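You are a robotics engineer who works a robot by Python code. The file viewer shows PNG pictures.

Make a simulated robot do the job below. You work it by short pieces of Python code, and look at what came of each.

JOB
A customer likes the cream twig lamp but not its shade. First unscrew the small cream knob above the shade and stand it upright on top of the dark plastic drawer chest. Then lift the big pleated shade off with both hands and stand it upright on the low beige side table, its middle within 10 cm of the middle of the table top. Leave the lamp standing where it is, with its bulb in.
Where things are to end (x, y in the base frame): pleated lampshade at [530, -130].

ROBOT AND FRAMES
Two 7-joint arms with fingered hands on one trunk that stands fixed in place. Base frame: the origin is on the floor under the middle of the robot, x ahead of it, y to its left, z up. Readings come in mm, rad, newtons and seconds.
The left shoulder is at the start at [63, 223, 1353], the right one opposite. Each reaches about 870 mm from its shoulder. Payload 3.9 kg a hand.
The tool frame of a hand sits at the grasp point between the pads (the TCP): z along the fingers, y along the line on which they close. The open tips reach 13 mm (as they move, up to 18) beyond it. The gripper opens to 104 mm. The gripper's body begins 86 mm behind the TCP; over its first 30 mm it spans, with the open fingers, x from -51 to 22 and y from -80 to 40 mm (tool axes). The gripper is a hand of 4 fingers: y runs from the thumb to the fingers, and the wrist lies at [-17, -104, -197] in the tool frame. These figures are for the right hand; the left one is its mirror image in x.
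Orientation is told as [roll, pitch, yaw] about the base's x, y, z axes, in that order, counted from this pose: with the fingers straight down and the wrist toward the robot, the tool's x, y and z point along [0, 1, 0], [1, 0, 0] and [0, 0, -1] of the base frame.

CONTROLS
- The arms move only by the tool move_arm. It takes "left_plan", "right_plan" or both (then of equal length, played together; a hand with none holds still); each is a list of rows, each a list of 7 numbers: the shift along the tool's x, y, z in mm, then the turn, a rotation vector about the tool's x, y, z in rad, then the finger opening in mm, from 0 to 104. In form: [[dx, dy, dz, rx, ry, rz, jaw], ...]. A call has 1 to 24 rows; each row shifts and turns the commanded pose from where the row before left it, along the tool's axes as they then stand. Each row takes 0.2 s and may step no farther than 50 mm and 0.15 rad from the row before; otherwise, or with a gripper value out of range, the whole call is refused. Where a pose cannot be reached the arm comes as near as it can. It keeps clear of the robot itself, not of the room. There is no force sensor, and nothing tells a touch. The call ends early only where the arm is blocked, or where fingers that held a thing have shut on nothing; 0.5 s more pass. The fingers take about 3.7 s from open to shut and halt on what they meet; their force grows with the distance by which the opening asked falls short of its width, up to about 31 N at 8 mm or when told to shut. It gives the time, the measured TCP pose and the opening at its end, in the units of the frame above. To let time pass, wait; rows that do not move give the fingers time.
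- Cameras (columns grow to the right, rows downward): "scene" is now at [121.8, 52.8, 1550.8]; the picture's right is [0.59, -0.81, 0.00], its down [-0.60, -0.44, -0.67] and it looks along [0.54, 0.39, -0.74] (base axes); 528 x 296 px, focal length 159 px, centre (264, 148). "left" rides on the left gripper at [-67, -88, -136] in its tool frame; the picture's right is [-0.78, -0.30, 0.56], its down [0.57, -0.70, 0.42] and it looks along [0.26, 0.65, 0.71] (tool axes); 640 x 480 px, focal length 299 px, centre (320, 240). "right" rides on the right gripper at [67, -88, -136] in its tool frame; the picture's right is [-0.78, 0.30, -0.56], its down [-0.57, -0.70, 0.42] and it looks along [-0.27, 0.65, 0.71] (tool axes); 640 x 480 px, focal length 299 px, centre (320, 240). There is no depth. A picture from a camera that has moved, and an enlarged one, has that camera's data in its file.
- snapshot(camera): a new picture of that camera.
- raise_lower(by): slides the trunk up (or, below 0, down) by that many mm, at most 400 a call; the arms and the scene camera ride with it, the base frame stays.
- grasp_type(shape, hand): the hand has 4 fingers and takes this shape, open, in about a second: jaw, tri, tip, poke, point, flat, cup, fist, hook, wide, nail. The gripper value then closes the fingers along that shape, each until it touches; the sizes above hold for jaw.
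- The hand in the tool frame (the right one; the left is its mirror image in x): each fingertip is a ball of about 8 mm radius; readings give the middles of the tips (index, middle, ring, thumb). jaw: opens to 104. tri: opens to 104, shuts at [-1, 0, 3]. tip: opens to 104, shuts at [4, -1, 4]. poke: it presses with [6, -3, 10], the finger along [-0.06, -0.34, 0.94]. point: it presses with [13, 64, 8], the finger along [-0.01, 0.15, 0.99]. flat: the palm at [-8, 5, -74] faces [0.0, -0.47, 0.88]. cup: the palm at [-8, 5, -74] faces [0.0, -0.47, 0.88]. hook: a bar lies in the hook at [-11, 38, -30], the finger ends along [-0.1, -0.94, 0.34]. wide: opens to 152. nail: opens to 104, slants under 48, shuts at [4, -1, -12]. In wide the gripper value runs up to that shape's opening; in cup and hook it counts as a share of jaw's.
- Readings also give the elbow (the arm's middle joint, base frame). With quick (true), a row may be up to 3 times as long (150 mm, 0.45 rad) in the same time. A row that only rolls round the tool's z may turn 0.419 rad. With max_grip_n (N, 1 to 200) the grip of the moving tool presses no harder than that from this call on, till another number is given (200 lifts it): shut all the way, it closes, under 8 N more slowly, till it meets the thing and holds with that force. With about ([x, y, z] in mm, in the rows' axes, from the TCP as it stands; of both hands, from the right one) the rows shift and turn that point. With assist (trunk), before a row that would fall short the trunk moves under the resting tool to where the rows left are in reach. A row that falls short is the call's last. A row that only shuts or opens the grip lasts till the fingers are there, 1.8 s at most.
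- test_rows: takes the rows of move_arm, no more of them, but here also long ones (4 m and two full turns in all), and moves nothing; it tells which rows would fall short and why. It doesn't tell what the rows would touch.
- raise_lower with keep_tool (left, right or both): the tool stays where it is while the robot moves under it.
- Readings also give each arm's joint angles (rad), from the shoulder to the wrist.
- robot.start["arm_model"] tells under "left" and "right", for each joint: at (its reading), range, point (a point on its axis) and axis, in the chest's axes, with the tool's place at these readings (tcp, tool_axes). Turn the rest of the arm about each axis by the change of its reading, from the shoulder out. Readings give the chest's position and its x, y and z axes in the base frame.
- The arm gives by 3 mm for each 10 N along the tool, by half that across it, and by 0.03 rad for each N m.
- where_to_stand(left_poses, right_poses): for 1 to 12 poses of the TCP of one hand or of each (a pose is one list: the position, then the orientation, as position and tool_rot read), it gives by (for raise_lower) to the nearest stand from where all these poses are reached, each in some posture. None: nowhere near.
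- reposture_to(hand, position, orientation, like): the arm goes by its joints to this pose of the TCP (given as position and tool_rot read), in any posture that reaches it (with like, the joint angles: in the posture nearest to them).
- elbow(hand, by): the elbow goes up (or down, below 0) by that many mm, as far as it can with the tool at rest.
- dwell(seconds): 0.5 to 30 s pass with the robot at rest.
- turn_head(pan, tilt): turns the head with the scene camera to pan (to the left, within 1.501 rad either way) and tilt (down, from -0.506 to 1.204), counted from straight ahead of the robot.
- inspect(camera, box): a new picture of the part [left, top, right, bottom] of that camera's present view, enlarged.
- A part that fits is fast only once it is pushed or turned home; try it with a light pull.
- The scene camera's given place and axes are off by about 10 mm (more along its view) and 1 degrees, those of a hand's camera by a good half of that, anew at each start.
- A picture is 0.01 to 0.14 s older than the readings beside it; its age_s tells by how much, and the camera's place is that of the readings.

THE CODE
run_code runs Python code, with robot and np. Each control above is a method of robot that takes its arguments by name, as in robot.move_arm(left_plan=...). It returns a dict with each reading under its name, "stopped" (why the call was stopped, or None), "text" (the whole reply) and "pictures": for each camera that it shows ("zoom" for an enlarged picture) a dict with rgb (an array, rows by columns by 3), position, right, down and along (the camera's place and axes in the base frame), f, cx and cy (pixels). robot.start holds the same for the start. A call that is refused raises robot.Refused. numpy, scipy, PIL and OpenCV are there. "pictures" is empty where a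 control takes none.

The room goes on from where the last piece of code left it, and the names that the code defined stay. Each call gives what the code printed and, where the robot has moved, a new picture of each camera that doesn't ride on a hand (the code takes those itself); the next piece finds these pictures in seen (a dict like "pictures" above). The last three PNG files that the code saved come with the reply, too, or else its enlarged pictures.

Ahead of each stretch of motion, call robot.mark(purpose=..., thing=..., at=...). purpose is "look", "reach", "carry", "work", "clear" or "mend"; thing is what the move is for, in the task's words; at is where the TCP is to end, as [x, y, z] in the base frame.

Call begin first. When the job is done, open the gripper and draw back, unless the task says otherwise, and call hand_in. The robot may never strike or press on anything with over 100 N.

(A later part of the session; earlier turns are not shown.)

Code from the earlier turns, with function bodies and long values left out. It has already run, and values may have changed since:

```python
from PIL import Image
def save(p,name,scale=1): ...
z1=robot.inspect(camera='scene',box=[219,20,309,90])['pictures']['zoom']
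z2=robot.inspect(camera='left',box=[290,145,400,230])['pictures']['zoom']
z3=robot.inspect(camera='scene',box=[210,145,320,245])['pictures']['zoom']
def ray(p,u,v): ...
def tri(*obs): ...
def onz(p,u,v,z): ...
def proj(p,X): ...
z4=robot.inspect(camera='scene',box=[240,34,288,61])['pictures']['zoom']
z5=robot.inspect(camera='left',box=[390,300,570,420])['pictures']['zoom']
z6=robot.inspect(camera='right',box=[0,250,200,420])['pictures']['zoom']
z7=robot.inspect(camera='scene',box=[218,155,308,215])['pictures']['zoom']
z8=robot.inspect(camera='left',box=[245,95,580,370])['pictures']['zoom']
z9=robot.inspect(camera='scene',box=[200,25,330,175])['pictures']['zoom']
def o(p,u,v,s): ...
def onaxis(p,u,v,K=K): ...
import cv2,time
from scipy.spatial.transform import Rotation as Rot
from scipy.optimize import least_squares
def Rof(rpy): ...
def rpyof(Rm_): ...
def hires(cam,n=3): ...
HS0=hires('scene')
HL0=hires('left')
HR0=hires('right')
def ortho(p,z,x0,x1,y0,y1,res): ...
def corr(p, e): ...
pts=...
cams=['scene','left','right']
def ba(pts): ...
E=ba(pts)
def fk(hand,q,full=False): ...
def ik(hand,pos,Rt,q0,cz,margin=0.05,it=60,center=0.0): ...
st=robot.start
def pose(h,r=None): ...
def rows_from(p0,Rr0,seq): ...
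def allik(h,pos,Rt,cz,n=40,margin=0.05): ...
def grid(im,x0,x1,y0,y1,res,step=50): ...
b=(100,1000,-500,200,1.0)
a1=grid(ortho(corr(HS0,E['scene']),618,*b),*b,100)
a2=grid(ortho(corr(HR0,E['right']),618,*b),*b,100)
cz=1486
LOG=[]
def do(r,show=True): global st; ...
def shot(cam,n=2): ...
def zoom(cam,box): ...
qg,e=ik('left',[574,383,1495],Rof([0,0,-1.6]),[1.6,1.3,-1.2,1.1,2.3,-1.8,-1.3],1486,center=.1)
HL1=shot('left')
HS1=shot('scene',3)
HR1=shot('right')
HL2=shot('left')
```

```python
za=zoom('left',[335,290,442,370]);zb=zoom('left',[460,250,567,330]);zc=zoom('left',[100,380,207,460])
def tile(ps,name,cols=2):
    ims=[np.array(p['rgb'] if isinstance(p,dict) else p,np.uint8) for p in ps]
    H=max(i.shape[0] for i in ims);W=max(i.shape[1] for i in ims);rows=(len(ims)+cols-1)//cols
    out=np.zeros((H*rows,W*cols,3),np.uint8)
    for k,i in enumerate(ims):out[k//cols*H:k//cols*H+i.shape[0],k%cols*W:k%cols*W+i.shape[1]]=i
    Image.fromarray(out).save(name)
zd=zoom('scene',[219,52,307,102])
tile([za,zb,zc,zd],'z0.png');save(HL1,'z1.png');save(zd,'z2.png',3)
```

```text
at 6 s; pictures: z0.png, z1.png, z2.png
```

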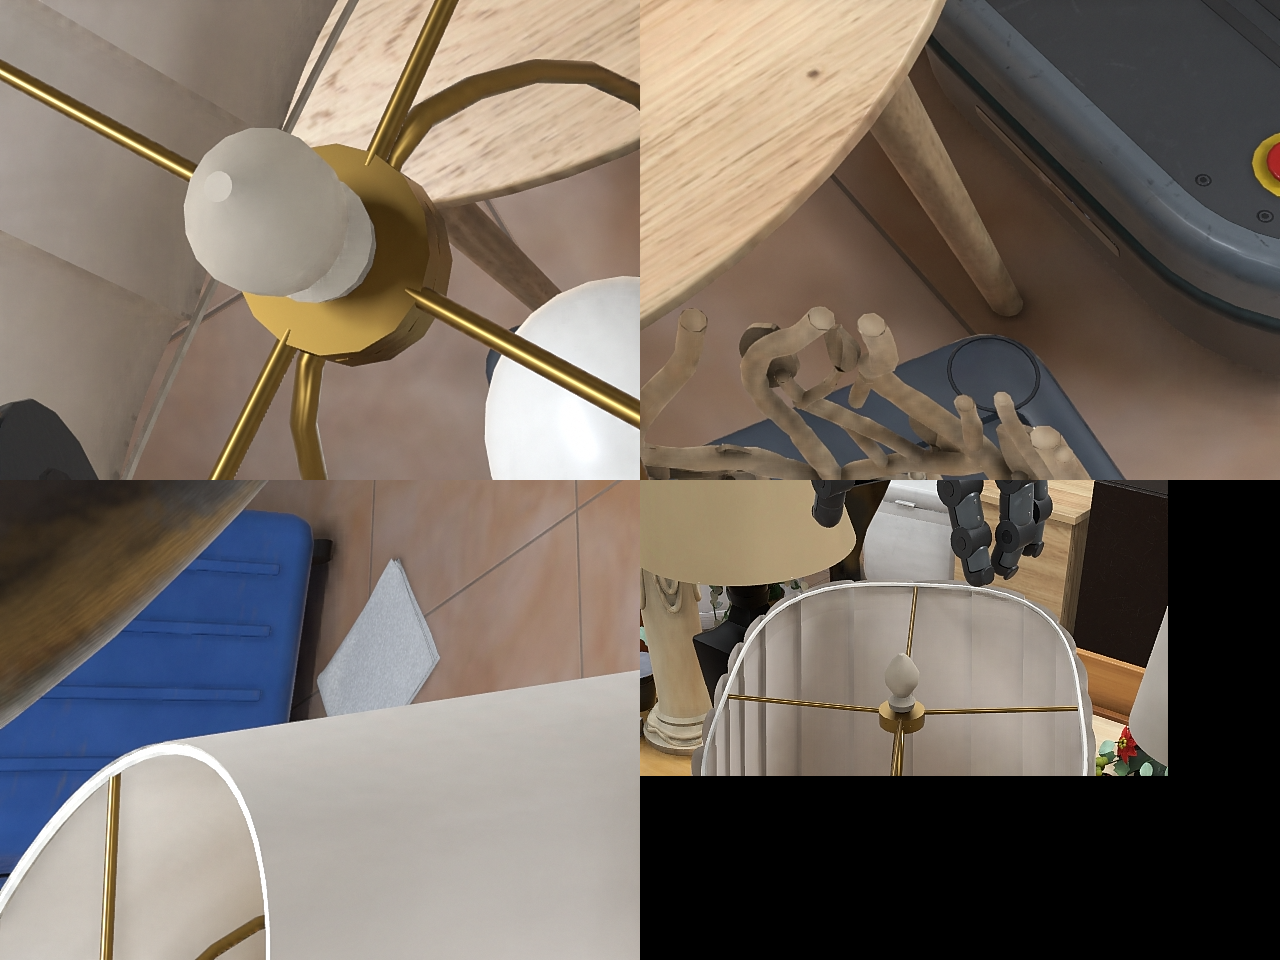

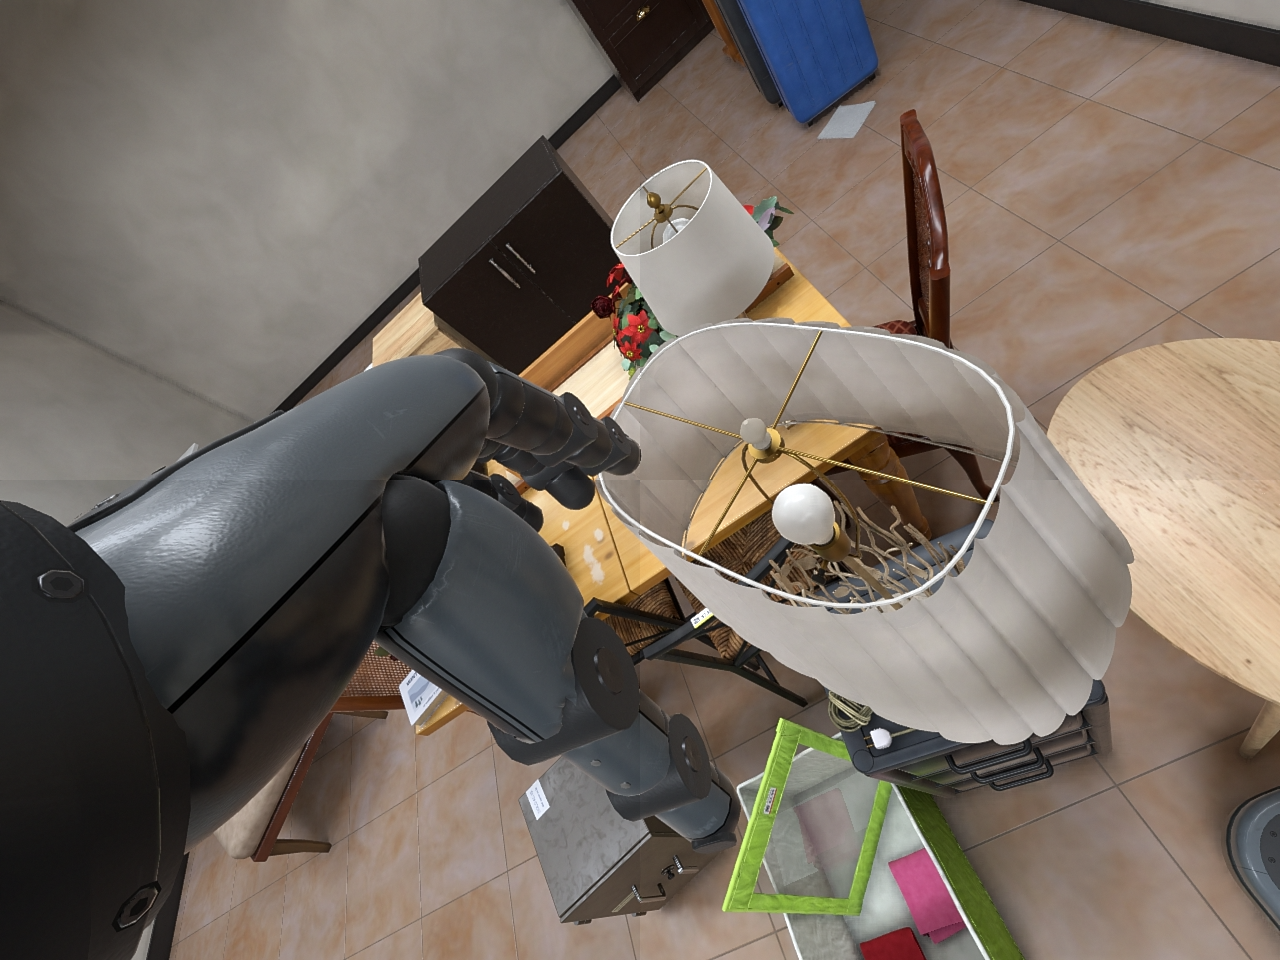

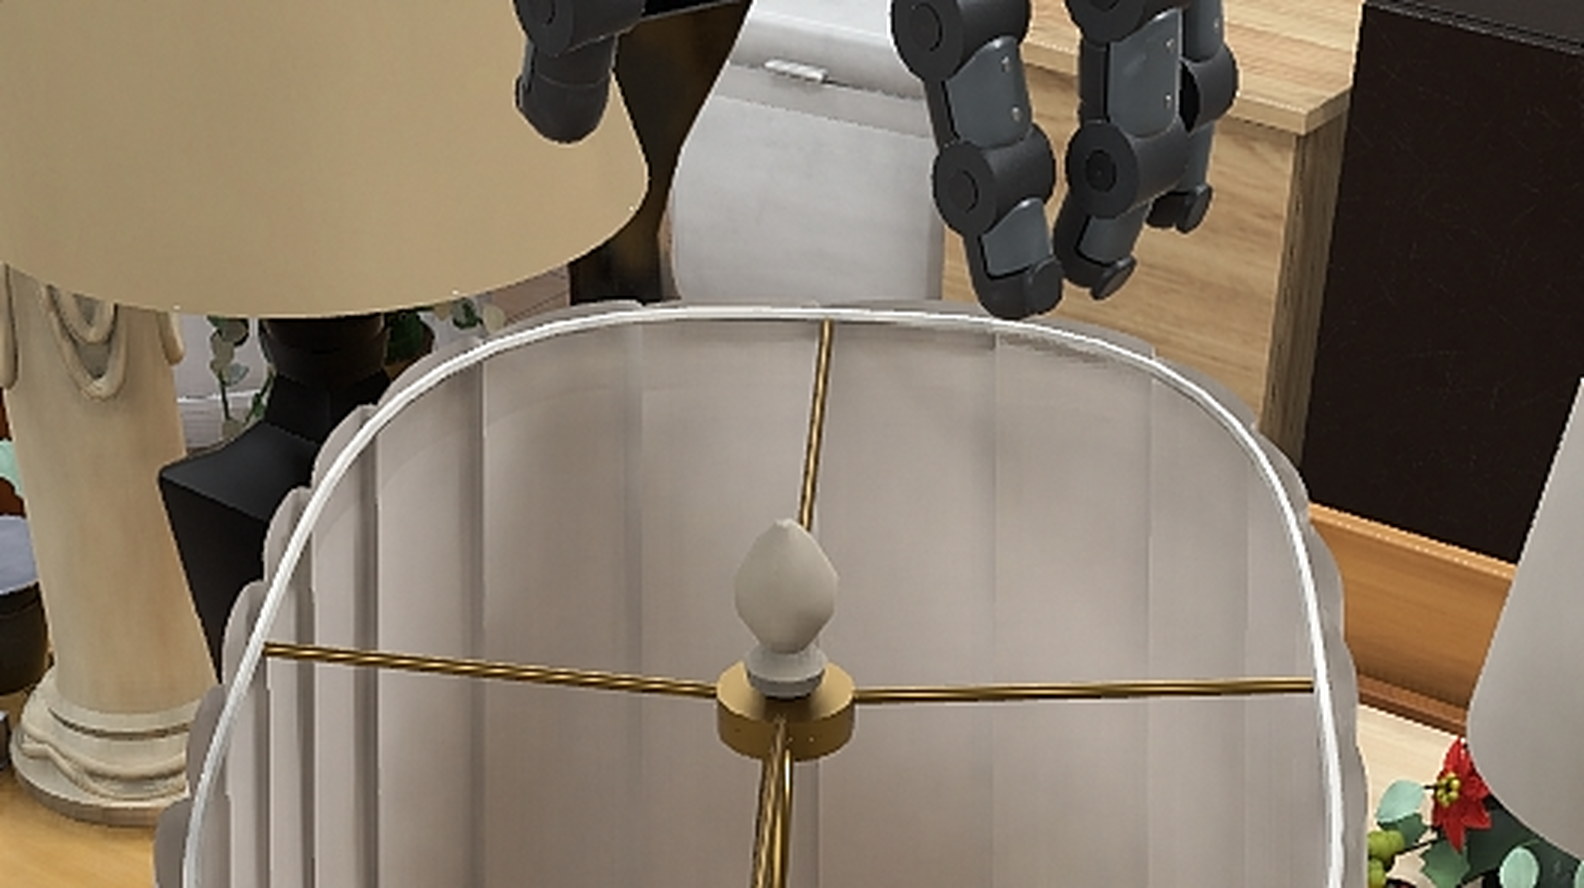

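```python
def add(n,*obs,z=None):
    if n not in pts: pts[n]=([],z)
    pts[n][0].extend(obs)
add('tip',(za,217.5,186),(HL1,745,423),o(zd,784,524,3))
add('knot',(zb,173,74),(HL1,1248.5,661))
add('c1',(zb,353,375))
add('p2',(zc,317,199),(HL1,839,106));add('p3',(zc,394,79),(HL1,875.5,101));add('p4',(zc,438,177),(HL1,853,137.5));add('p1',(HL1,817,139))
add('x1',(HL1,1115.5,785));add('green',(HL1,723,910));add('dress',(HL1,639,101))
add('sn',(za,368,164),(z2,355,202));add('sl',(za,406,290),(z2,289,236))
add('spR',(HL2,606,569),(HL1,822,331),o(zd,1315,686,3))
add('spF',o(zd,827,321,3),(HL1,625,404))
add('spL',(HL2,1090,829),(HL1,699,555),o(zd,266,650,3),o(z8,258,527,2))
add('spN',(HL2,940,312),(HL1,986,502),o(z8,850,361,2))
sift=cv2.SIFT_create(3000)
def automatch(p,q,tag,nmax=40,tol=0.01,mind=250):
    for a in (p,q):
        if 'kp' not in a:a['kp']=sift.detectAndCompute(cv2.cvtColor(np.array(a['rgb'],np.uint8),cv2.COLOR_RGB2GRAY),None)
    m=cv2.BFMatcher().knnMatch(p['kp'][1],q['kp'][1],k=2)
    m=sorted([a for a,b in m if a.distance<0.65*b.distance],key=lambda a:a.distance);k=0;used=[]
    pc,qc=corr(p,E[p['cam']]),corr(q,E[q['cam']])
    for a in m:
        u=np.array(p['kp'][0][a.queryIdx].pt)+.25;v=np.array(q['kp'][0][a.trainIdx].pt)+.25
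        if any(np.linalg.norm(u-w)<40 for w in used):continue
        try:X,r=tri((pc,*u),(qc,*v))
        except Exception:continue
        d=(X-pc['position'])@pc['along']
        if d<mind or d>6000 or X[2]<-300 or max(r)/d>tol:continue
        used.append(u);pts[f'_{tag}{k}']=([(p,*u),(q,*v)],None);k+=1
        if k>=nmax:break
    return k
print(automatch(HS0,HS1,'s01',tol=.003),automatch(HL0,HL1,'l01',tol=.003),automatch(HR0,HR1,'r01',tol=.003))
def vkey(p):return (p['cam'],)+tuple(np.round(p['position'],1))
def ba(pts,show=True):
    global VE,PX
    names=list(pts);X0=np.array([tri(*[(corr(p,E[p['cam']]),u,v) for p,u,v in pts[n][0]])[0] for n in names])
    views={};ob=[]
    for i,n in enumerate(names):
        for p,u,v in pts[n][0]:
            k=vkey(p);views.setdefault(k,p);ob.append((i,list(views).index(k),(u-p['cx'])/p['f'],(v-p['cy'])/p['f'],p['f']/(2.5 if n.startswith('sp') else 0.8)))
    ob=np.array(ob);pi=ob[:,0].astype(int);vi=ob[:,1].astype(int);V=list(views.values());nv=len(V)
    C=np.array([[corr(p,np.zeros(6))[k] for k in('right','down','along')] for p in V]).transpose(0,2,1);O=np.array([p['position'] for p in V]);ci=np.array([cams.index(p['cam']) for p in V])
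    zi=[i for i,n in enumerate(names) if pts[n][1] is not None];zv=np.array([pts[names[i]][1] for i in zi])
    sig=np.array([[.012]*3+[6,6,10]])*np.array([[1],[.55],[.55]])
    def res(x):
        Ee=x[:18].reshape(3,6);W=x[18:18+6*nv].reshape(nv,6);X=x[18+6*nv:].reshape(-1,3);T=Ee[ci]+W
        C2=C@Rot.from_rotvec(T[:,:3]).as_matrix();O2=O+np.einsum('nij,nj->ni',C,T[:,3:])
        d=np.einsum('nji,nj->ni',C2[vi],X[pi]-O2[vi])
        r=((d[:,:2]/d[:,2:]-ob[:,2:4])*ob[:,4:]).ravel();r=np.sign(r)*np.sqrt(4*np.log1p(r*r/4))
        return np.r_[r,(X[zi,2]-zv)/2,(Ee/sig).ravel(),(W/([.001]*3+[.6]*3)).ravel()]
    x0=np.r_[np.array([E[c] for c in cams]).ravel(),np.zeros(6*nv),X0.ravel()]
    s=least_squares(res,x0,x_scale='jac',max_nfev=60)
    sd=np.sqrt(np.diag(np.linalg.pinv(s.jac.T@s.jac,rcond=1e-16)))
    VE=dict(zip(views,s.x[18:18+6*nv].reshape(nv,6)));PX=dict(zip(names,s.x[18+6*nv:].reshape(-1,3)))
    if show:
        print('cost',s.cost,len(s.fun)-len(x0));print(s.x[:18].reshape(3,6));print(sd[:18].reshape(3,6))
        for k in VE:print(k[0],VE[k]*[1000,1000,1000,1,1,1])
        for i,(n,si) in enumerate(zip(names,sd[18+6*nv:].reshape(-1,3))):
            if n[0]!='_':print(n,PX[n].round(1),si.round(1),np.abs(s.fun[:2*len(ob)].reshape(-1,2)[pi==i]).max().round(1))
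    return dict(zip(cams,s.x[:18].reshape(3,6)))
t0=time.time();E=ba(pts);print(time.time()-t0)
def cc(p):return corr(p,E[p['cam']]+VE.get(vkey(p),0))
```

```text
40 40 40
cost 71.84276730830402 213
[[  0.007   0.003  -0.007   5.286   6.161 -12.342]
 [  0.006  -0.012  -0.005   3.327  -1.926  -9.849]
 [ -0.011   0.002   0.004  -3.971   0.556  -7.331]]
[[0.002 0.003 0.003 1.783 2.944 2.586]
 [0.002 0.002 0.003 1.712 1.488 2.3  ]
 [0.003 0.002 0.003 2.444 2.062 2.281]]
scene [ 0.144  0.079  0.064  0.065  0.11  -0.061]
left [-0.141  0.861  0.228 -0.203 -0.279 -0.336]
right [ 0.477 -0.293  0.359 -0.242 -0.262 -0.006]
left [ 0.213 -1.043 -0.207  0.25   0.049  0.262]
left [ 0.066 -0.086 -0.128  0.063  0.166 -0.043]
scene [ 0.04   0.017  0.026  0.01  -0.011 -0.017]
scene [-0.138 -0.072 -0.142 -0.022 -0.037  0.034]
right [-0.731  0.334 -0.268  0.11   0.28  -0.081]
p1 [3009.1 -471.9    0.9] [ 8.8 10.7  2. ] 0.9
p2 [3098.4 -645.6    1.7] [ 8.7 11.1  2. ] 2.2
p3 [2932.9 -739.     0.6] [ 8.4 10.5  2. ] 0.8
p4 [2828.2 -561.     0.7] [ 7.7 10.   2. ] 1.4
fin2 [1119.7  327.2 1341.3] [4.4 2.9 3.1] 1.9
tip [ 567.7  379.6 1422.8] [1.  1.  2.8] 1.6
hub [ 568.1  379.5 1386. ] [1.1 1.  2.9] 0.5
spR [ 630.   285.8 1391.2] [1.7 1.3 3.1] 0.3
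spF [ 717.9  477.8 1392.2] [3.6 2.7 3.1] 0.6
c1 [410.  247.  700.7] [1.1 1.1 4.6] 1.6
c2 [457.6 586.3 704. ] [2.  2.2 5.7] 0.4
t1 [630.7 234.3 701.5] [1.9 1.7 5.4] 0.1
t3 [667.7 203.  699.9] [2.  1.7 5.5] 0.0
knot [368.5  56.9 621.4] [1.5 1.4 4.8] 1.1
dress [4802.9  -27.6    4.1] [67.3 17.9 24.6] 1.0
ytab [951.8 147.9 752.3] [4.1 2.6 6.8] 0.7
x1 [334.7 273.   -0.1] [1.8 1.8 2. ] 1.4
h1 [4730.8 -330.1  993.9] [103.6  19.5  16.6] 0.1
h2 [4814.8 -987.   979.7] [102.8  29.7  16.1] 0.4
safe1 [ 510.9 1511.5  408.4] [ 6.4 15.6 16. ] 2.1
safe2 [ 583.  1198.1  406.5] [ 5.7 10.4 14.3] 1.5
green [369.1 985.4 572.6] [3.3 5.7 9.1] 0.9
sn [ 556.9  372.  1385.4] [0.9 0.9 2.9] 1.5
sl [ 560.9  390.3 1386.1] [1.  1.  2.9] 0.2
spL [ 506.5  472.3 1391.9] [1.2 1.3 3.2] 0.6
spN [ 419.   281.8 1392.9] [1.1 1.1 3.3] 0.3
2.537858247756958
at 6 s; pictures: none, as the robot has not moved
```

```python
def tips(h,r=None):
    r=r or st;p,Rr=pose(h,r);return p+np.array(r[h+'_fingertips'])@Rr.T
def draw(p,balls=(),lines=(),scale=1,name=None):
    q=cc(p);im=cv2.resize(np.array(p['rgb'],np.uint8),None,fx=scale,fy=scale,interpolation=cv2.INTER_CUBIC)
    for X,r in balls:
        d=(X-q['position'])@q['along']
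        if d<10:continue
        u=proj(q,X)*scale-.5;cv2.circle(im,tuple(int(x*16) for x in u),int(16*scale*r*q['f']/d),(0,255,0),1,cv2.LINE_AA,4)
    for Ls in lines:
        Ls=np.array(Ls);ok=(Ls-q['position'])@q['along']>10;u=proj(q,Ls)*scale-.5
        for i in range(len(u)-1):
            if ok[i] and ok[i+1]:cv2.line(im,tuple(int(x*16) for x in u[i]),tuple(int(x*16) for x in u[i+1]),(255,0,0),1,cv2.LINE_AA,4)
    if name:Image.fromarray(im).save(name)
    return im
draw(zd,[(t,8) for t in tips('left')],scale=3,name='z0.png')
draw(HL2,[(t,8) for t in tips('left')],name='z1.png')
draw(HR1,[(t,8) for t in tips('right',HR1['st'])],name='z2.png');
```

```text
at 6 s; pictures: z0.png, z1.png, z2.png
```

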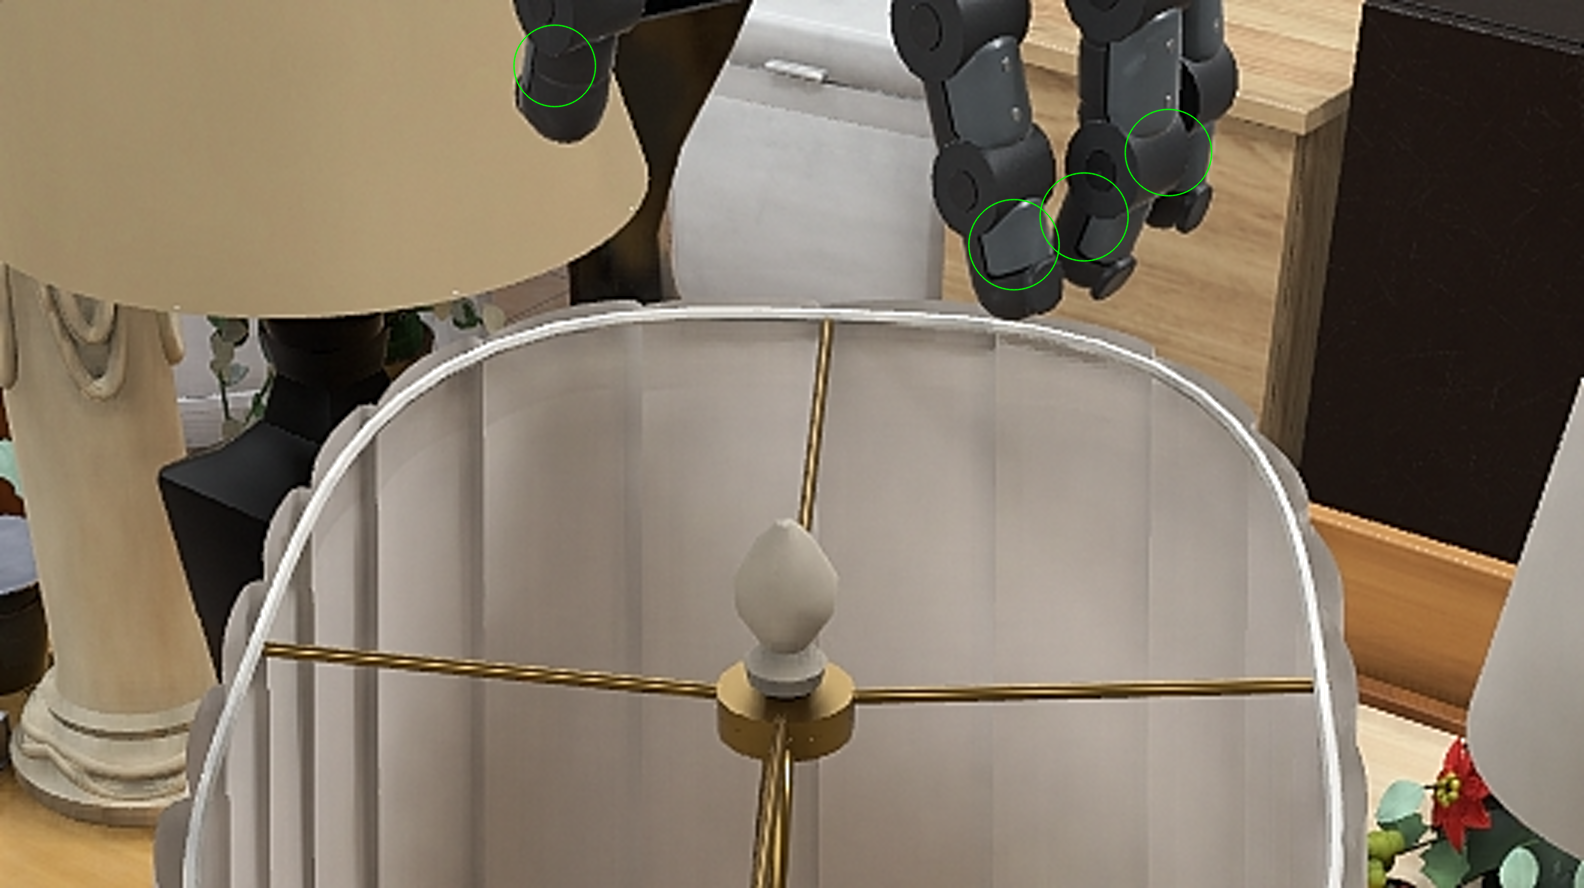

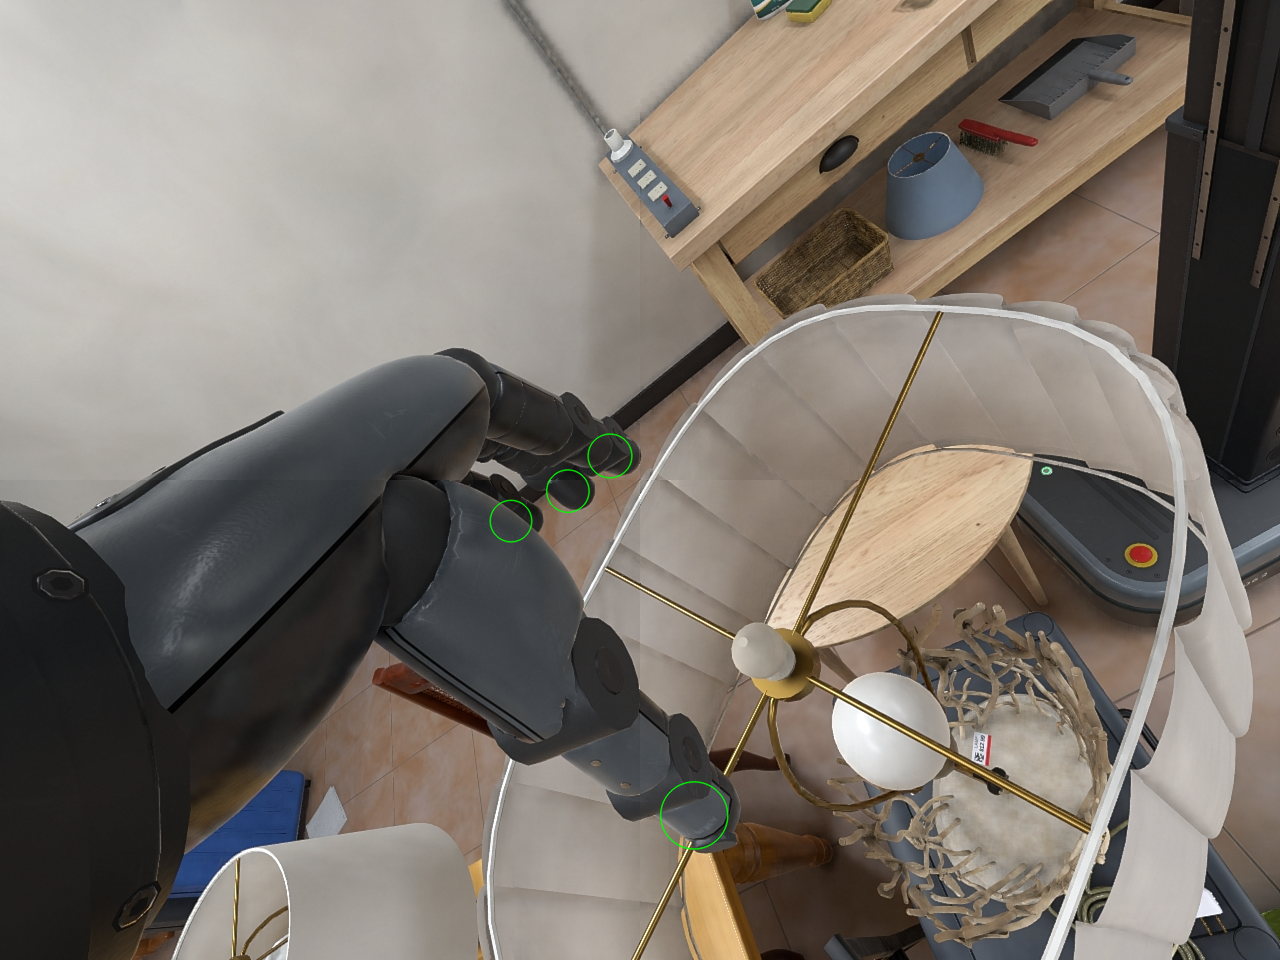

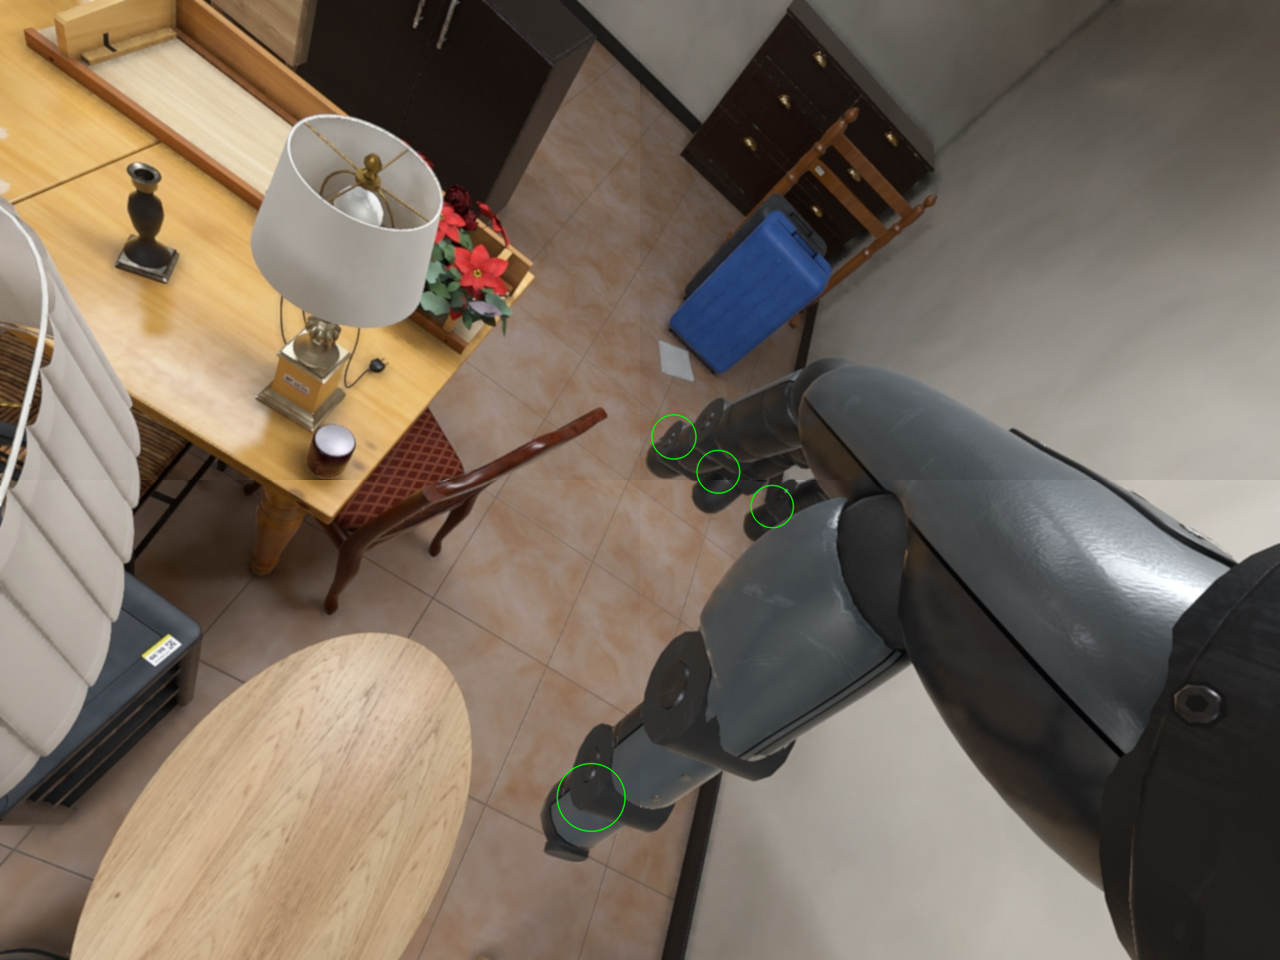

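```python
for p in (HL0,HL1,HL2,HR0,HR1):
    t,Rr=pose(p['cam'],p['st']);print(p['cam'],Rr.T@(p['position']-t),Rr.T@p['right'],Rr.T@p['along'],proj(p,tips(p['cam'],p['st'])).ravel()*598.2/p['f'])
    pf,Rf=fk(p['cam'],p['st'][p['cam']+'_joint angles']);print('   fk',pf+p['st']['chest position']-t)
ze=zoom('left',[235,185,342,265]);zf=zoom('left',[295,355,402,435]);zg=zoom('scene',[219,25,307,75])
tile([ze,zf],'z0.png');save(zg,'z1.png',3)
```

```text
left [ -67.8  -88.2 -133.7] [-0.773 -0.297  0.56 ] [0.267 0.648 0.713] [608.745 442.851 564.534 480.429 504.854 512.533 705.242 824.554]
   fk [-0.533  1.923 -0.797]
left [ -66.5    -89.072 -135.722] [-0.774 -0.298  0.559] [0.265 0.649 0.713] [613.494 442.189 569.409 479.498 510.011 511.374 711.766 818.703]
   fk [-0.368  1.6    0.733]
left [ -67.7    -88.143 -135.121] [-0.775 -0.296  0.558] [0.265 0.65  0.712] [610.783 446.073 566.588 483.336 507.002 515.164 707.418 826.76 ]
   fk [0.031 0.335 0.539]
right [  66.662  -89.8   -138.167] [-0.775  0.296 -0.558] [-0.266  0.648  0.714] [661.31  442.176 706.909 477.831 763.067 513.958 567.225 815.134]
   fk [-1.973  0.897  0.102]
right [  67.089  -87.435 -135.867] [-0.776  0.298 -0.556] [-0.263  0.649  0.714] [665.601 445.332 711.774 481.439 767.55  517.67  570.877 828.364]
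   fk [ 0.427  0.697 -0.598]
at 6 s; pictures: z0.png, z1.png
```

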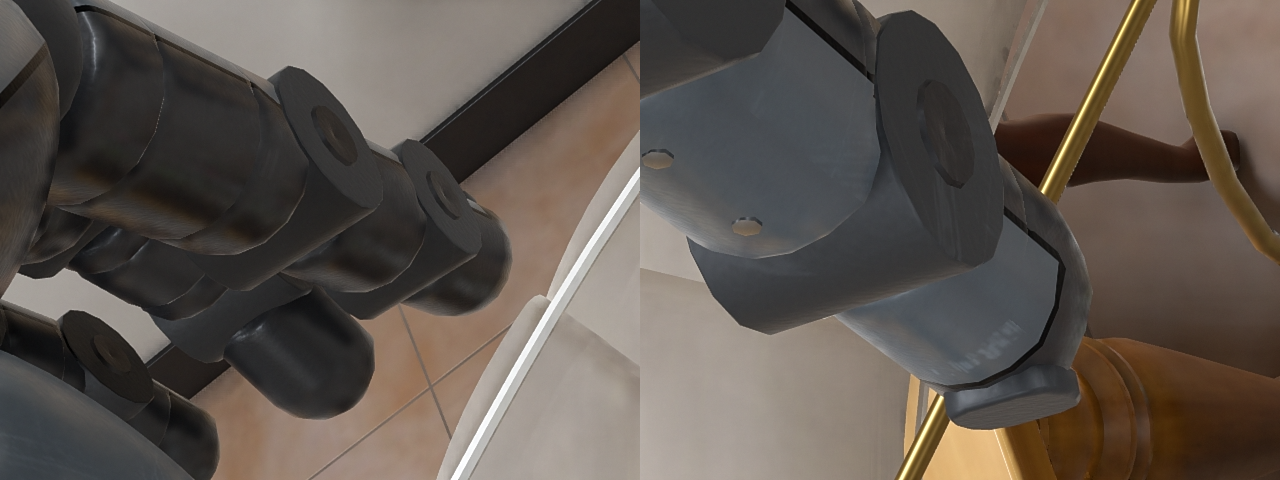

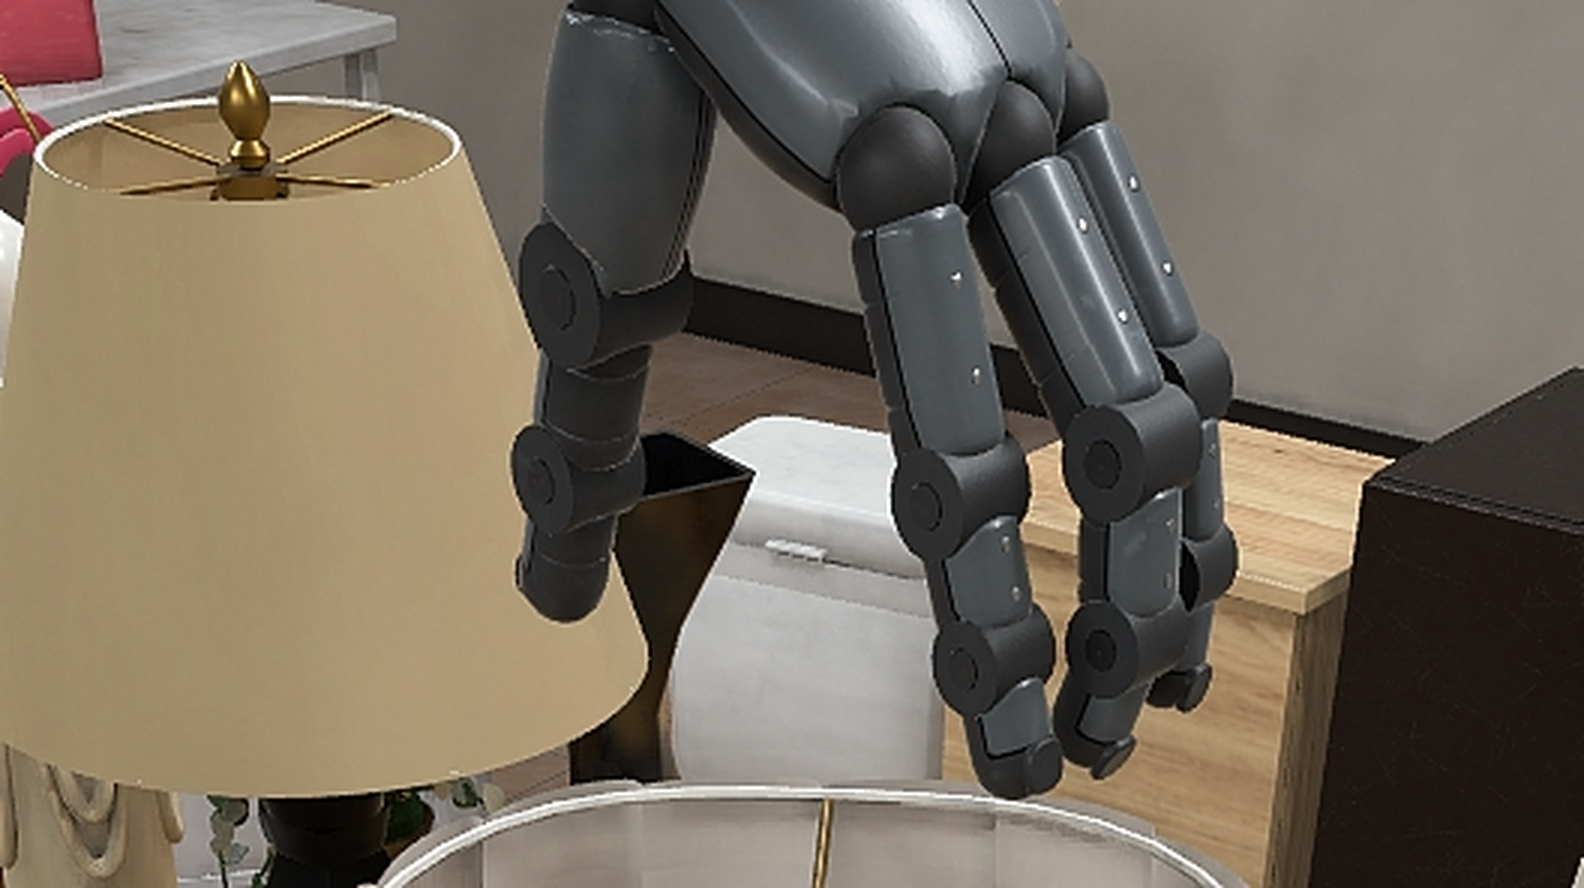

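```python
print(tri((cc(ze),462,263),o(cc(zg),1012,755,3)),tri((cc(ze),320,366),o(cc(zg),1090,735,3)),tri((cc(zf),365,320),o(cc(zg),563,582,3)));print(tips('left'))
from scipy.spatial.transform import Slerp
CMD={'left':(np.array([574,383,1495.]),Rof([0,0,-1.6]),104.),'right':(*pose('right'),104.)}
def line(a,b,n=None,ds=40,dr=0.14,ease=False):
    p0,R_0,g0=a;p1,R_1,g1=b;p1=np.array(p1,float)
    rv=Rot.from_matrix(R_0.T@R_1).as_rotvec()
    if n is None:n=max(1,int(np.ceil(max(np.linalg.norm(p1-p0)/ds,np.linalg.norm(rv)/dr)*(1.5 if ease else 1))))
    ts=np.arange(1,n+1)/n
    if ease:ts=3*ts**2-2*ts**3
    return [(p0+(p1-p0)*t,R_0@Rot.from_rotvec(rv*t).as_matrix(),g0+(g1-g0)*t) for t in ts]
def plans(left=None,right=None):
    kw={}
    for h,s in(('left',left),('right',right)):
        if s is not None:kw[h+'_plan']=[[round(x,5) for x in r] for r in rows_from(CMD[h][0],CMD[h][1],s)]
    return kw
def test(left=None,right=None):print(robot.test_rows(**plans(left,right))['text'])
def brief(r,hs=('left','right')):
    print('t',r['t'],'stopped',r['stopped'],'chest',r['chest position'])
    for h in hs:print(' ',h,r[h+'_position'],r[h+'_tool_rot'],r[h+'_grip_width'],r[h+'_fingertips'],'\n     q',r[h+'_joint angles'],'elbow',r[h+'_elbow'])
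    for l in r['text'].split('\n'):
        if not l.startswith(('t:','left_','right_','trunk travel','chest ','head pan')):print('  !',l)
def go(left=None,right=None,**kw):
    r=do(robot.move_arm(**plans(left,right),**kw),False)
    for h,s in(('left',left),('right',right)):
        if s is not None:CMD[h]=s[-1]
    brief(r,[h for h,s in(('left',left),('right',right)) if s is not None]);return r
KN=np.array([567.8,379.6]);OFF=np.array([1.,1.,0])
def kp(yaw,z,g):
    Rr=Rof([0,0,yaw]);return (np.r_[KN,z]-Rr@OFF,Rr,g)
seq=line(CMD['left'],kp(-2.0,1423,46),n=10,ease=True)
test(seq+[kp(y,1420,20) for y in np.linspace(-1.65,2.72,14)])
```

```text
(array([ 558.9,  323.2, 1486.4]), [0.9, 0.9]) (array([ 582.4,  320.7, 1484.1]), [0.2, 0.2]) (array([ 576.4,  441.9, 1486.3]), [1.1, 1.1])
[[ 561.186  323.864 1491.317]
 [ 583.066  323.027 1489.851]
 [ 608.234  321.083 1494.273]
 [ 576.252  442.17  1493.32 ]]
every row is in reach
left fingertips at the last pose, as now bent (base frame): [[520.0, 415.0, 1417.0], [510.0, 394.0, 1416.0], [500.0, 373.0, 1420.0], [624.0, 355.0, 1419.0]]
at 6 s; pictures: scene
```

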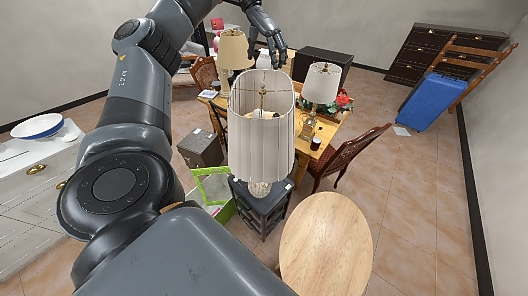

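```python
seq=line(CMD['left'],kp(-2.0,1424,46),n=10,ease=True)
robot.mark(purpose='reach',thing='small cream knob',at=[float(x) for x in seq[-1][0]])
brief(do(robot.grasp_type(shape='tri',hand='left'),False),['left'])
go(seq)
def knobviews(name='z0.png'):
    a=zoom('left',[265,255,372,335]);b=zoom('scene',[235,68,291,100])
    tile([a,cv2.resize(np.array(b['rgb'],np.uint8),None,fx=1.6,fy=1.6,interpolation=cv2.INTER_CUBIC)],name);return a,b
ka,kb=knobviews();HL3=shot('left');save(HL3,'z1.png')
```

```text
t 7.3 stopped None chest [0.8, 0.4, 1481.7]
  left [574.5, 382.2, 1494.0] [-0.003, 0.002, -1.6] 103.8 [[-11.4, 58.6, 2.7], [10.5, 58.8, 4.1], [30.2, -7.4, -49.0], [0.2, -60.1, 0.9]] 
     q [1.557, 1.321, -1.037, 1.033, 2.292, -1.883, -1.257] elbow [264.2, 436.3, 1584.0]
t 9.8 stopped None chest [1.7, 0.3, 1482.1]
  left [567.4, 381.5, 1421.8] [-0.004, 0.0, -2.003] 43.6 [[-9.0, 27.9, 4.6], [11.4, 29.6, 3.3], [31.0, -7.2, -54.3], [0.2, -29.4, 2.6]] 
     q [1.461, 1.237, -1.065, 1.012, 2.276, -2.004, -1.644] elbow [283.3, 427.7, 1557.1]
  ! left joints allow a turn about the tool's z of: [0.0, -4.887]
at 10 s; pictures: scene, z0.png, z1.png
```

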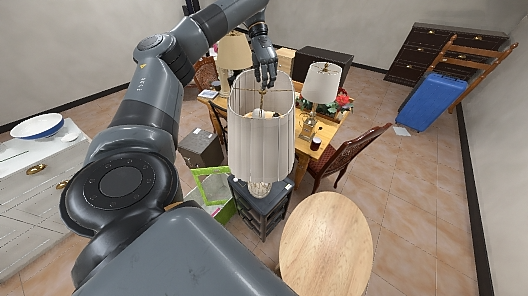

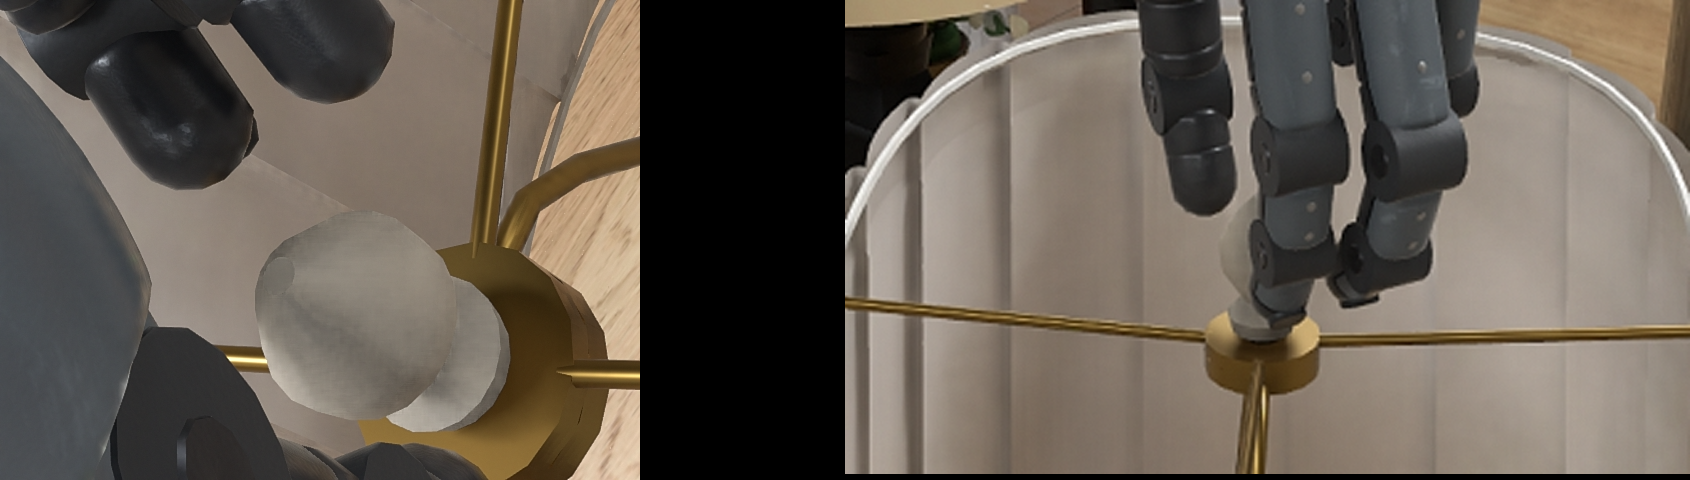

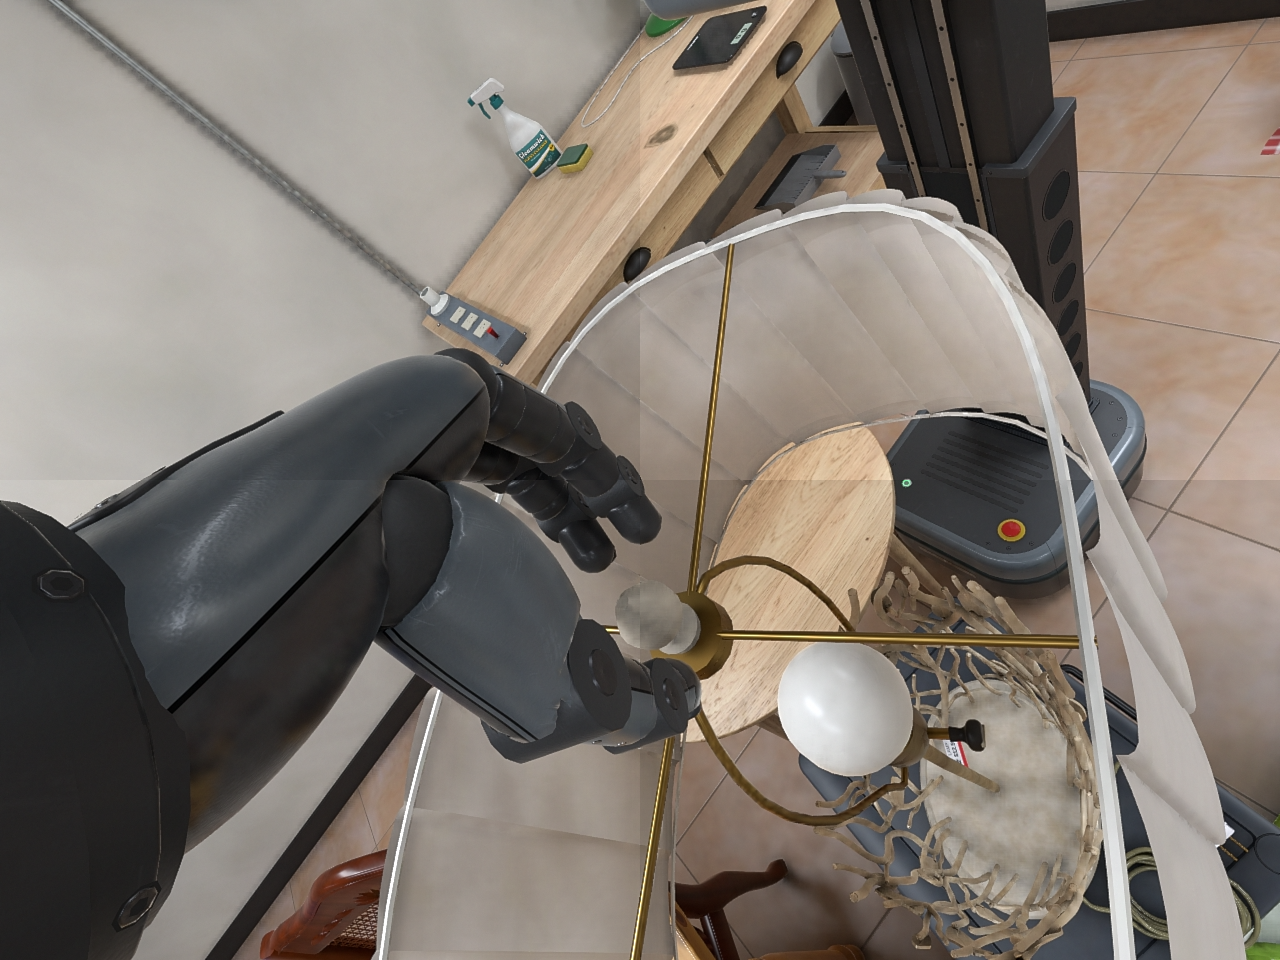

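```python
add('tip',(ka,280,275));add('sn',(ka,473,258));add('sl',(ka,556,371));add('spN',(HL3,731,246));add('spL',(HL3,1078,641))
print(automatch(HL2,HL3,'l23',tol=.004))
E=ba(pts)
print(tri((cc(ka),328,42),o(cc(kb),435,297,1.6)),tri((cc(ka),192,128),o(cc(kb),508,280,1.6)));print(tips('left'))
print(onaxis(cc(kb),357/1.6,186/1.6,tips('left')[3][:2]))
print(CMD['left'][0])
```

```text
16
cost 80.90485418755756 239
[[  0.007   0.002  -0.009   5.72    7.037 -13.056]
 [  0.005  -0.012  -0.006   3.545  -1.574 -11.086]
 [ -0.01    0.001   0.003  -3.467   0.675  -7.682]]
[[0.002 0.003 0.003 1.765 2.781 2.538]
 [0.002 0.002 0.003 1.671 1.386 2.196]
 [0.003 0.002 0.003 2.396 2.055 2.27 ]]
scene [ 0.104  0.066  0.064  0.066  0.15  -0.031]
left [-0.305  0.781  0.144 -0.205 -0.164 -0.223]
right [ 0.486 -0.318  0.347 -0.231 -0.259 -0.015]
left [ 0.041 -1.141 -0.269  0.215  0.074  0.294]
left [ 0.334 -0.115 -0.666  0.394 -0.309  0.241]
scene [ 0.125  0.014  0.027  0.008 -0.054 -0.04 ]
left [ 0.046  0.192  0.658 -0.287  0.347 -0.444]
scene [-0.182 -0.067 -0.152 -0.017 -0.026  0.024]
right [-0.718  0.335 -0.285  0.116  0.281 -0.077]
p1 [3009.4 -467.     0.9] [ 8.7 10.2  2. ] 0.9
p2 [3098.7 -640.4    1.7] [ 8.6 10.6  2. ] 2.2
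p3 [2933.6 -734.1    0.6] [ 8.3 10.   2. ] 0.8
p4 [2828.6 -556.3    0.7] [7.6 9.5 2. ] 1.5
fin2 [1119.9  328.6 1341.1] [4.2 2.7 3.1] 1.9
tip [ 567.3  380.1 1422.5] [0.7 0.7 2.8] 2.6
hub [ 567.7  380.  1385.7] [0.9 0.8 2.8] 0.4
spR [ 629.8  286.2 1390.9] [1.6 1.2 3. ] 0.3
spF [ 717.5  478.8 1391.9] [3.5 2.6 3. ] 0.6
c1 [409.2 247.  699.9] [1.  0.9 4.2] 1.5
c2 [456.3 586.9 702.9] [1.8 1.9 5.4] 0.5
t1 [630.2 234.7 700.7] [1.8 1.5 5.1] 0.1
t3 [667.2 203.4 699. ] [1.9 1.6 5.2] 0.0
knot [368.   56.6 620.7] [1.4 1.3 4.4] 1.3
dress [4799.9  -19.3    4.8] [67.  17.1 24.5] 1.0
ytab [951.9 148.8 751.3] [3.9 2.4 6.6] 0.7
x1 [333.5 273.   -0.2] [1.7 1.6 2. ] 1.3
h1 [4725.7 -321.7  994.4] [102.8  18.7  16.4] 0.1
h2 [4811.  -977.7  980. ] [102.2  28.9  16. ] 0.4
safe1 [ 507.8 1513.2  407.5] [ 6.1 15.5 15.9] 2.0
safe2 [ 580.5 1199.6  405.6] [ 5.5 10.3 14.1] 1.4
green [366.9 986.4 571.5] [3.  5.4 8.9] 1.0
sn [ 556.5  372.4 1385.3] [0.7 0.7 2.8] 1.9
sl [ 560.3  390.8 1386.1] [0.7 0.7 2.8] 0.5
spL [ 505.7  472.9 1391.7] [0.9 1.  3.1] 0.6
spN [ 418.5  281.7 1392.1] [0.9 1.  3. ] 0.4
(array([ 545.6,  357.8, 1412.4]), [0.2, 0.2]) (array([ 563.2,  348.7, 1412.6]), [0.5, 0.5])
[[ 547.524  359.943 1417.236]
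 [ 565.341  349.852 1418.454]
 [ 598.762  374.962 1475.976]
 [ 579.887  408.117 1419.199]]
[ 579.749  408.291 1412.618]
[ 567.307  380.925 1424.   ]
at 10 s; pictures: none, as the robot has not moved
```

```python
KN=np.array([567.4,379.8])
seq=[kp(-2.0,1420,40),kp(-2.0,1418,34),kp(-2.0,1418,0),kp(-2.0,1418,0)]
robot.mark(purpose='reach',thing='small cream knob',at=[float(x) for x in seq[-1][0]])
go(seq,max_grip_n=16)
ka1,kb1=knobviews()
```

```text
t 12.4 stopped None chest [1.8, 0.3, 1482.1]
  left [568.5, 382.8, 1416.1] [-0.006, 0.0, -2.003] 15.1 [[-8.4, 13.2, 3.6], [10.7, 12.7, 2.7], [29.3, -6.8, -59.5], [-0.2, -17.3, 2.2]] 
     q [1.449, 1.237, -1.065, 1.016, 2.272, -1.993, -1.651] elbow [281.9, 429.1, 1555.1]
  ! left joints allow a turn about the tool's z of: [0.175, -4.887]
at 12 s; pictures: scene, z0.png
```

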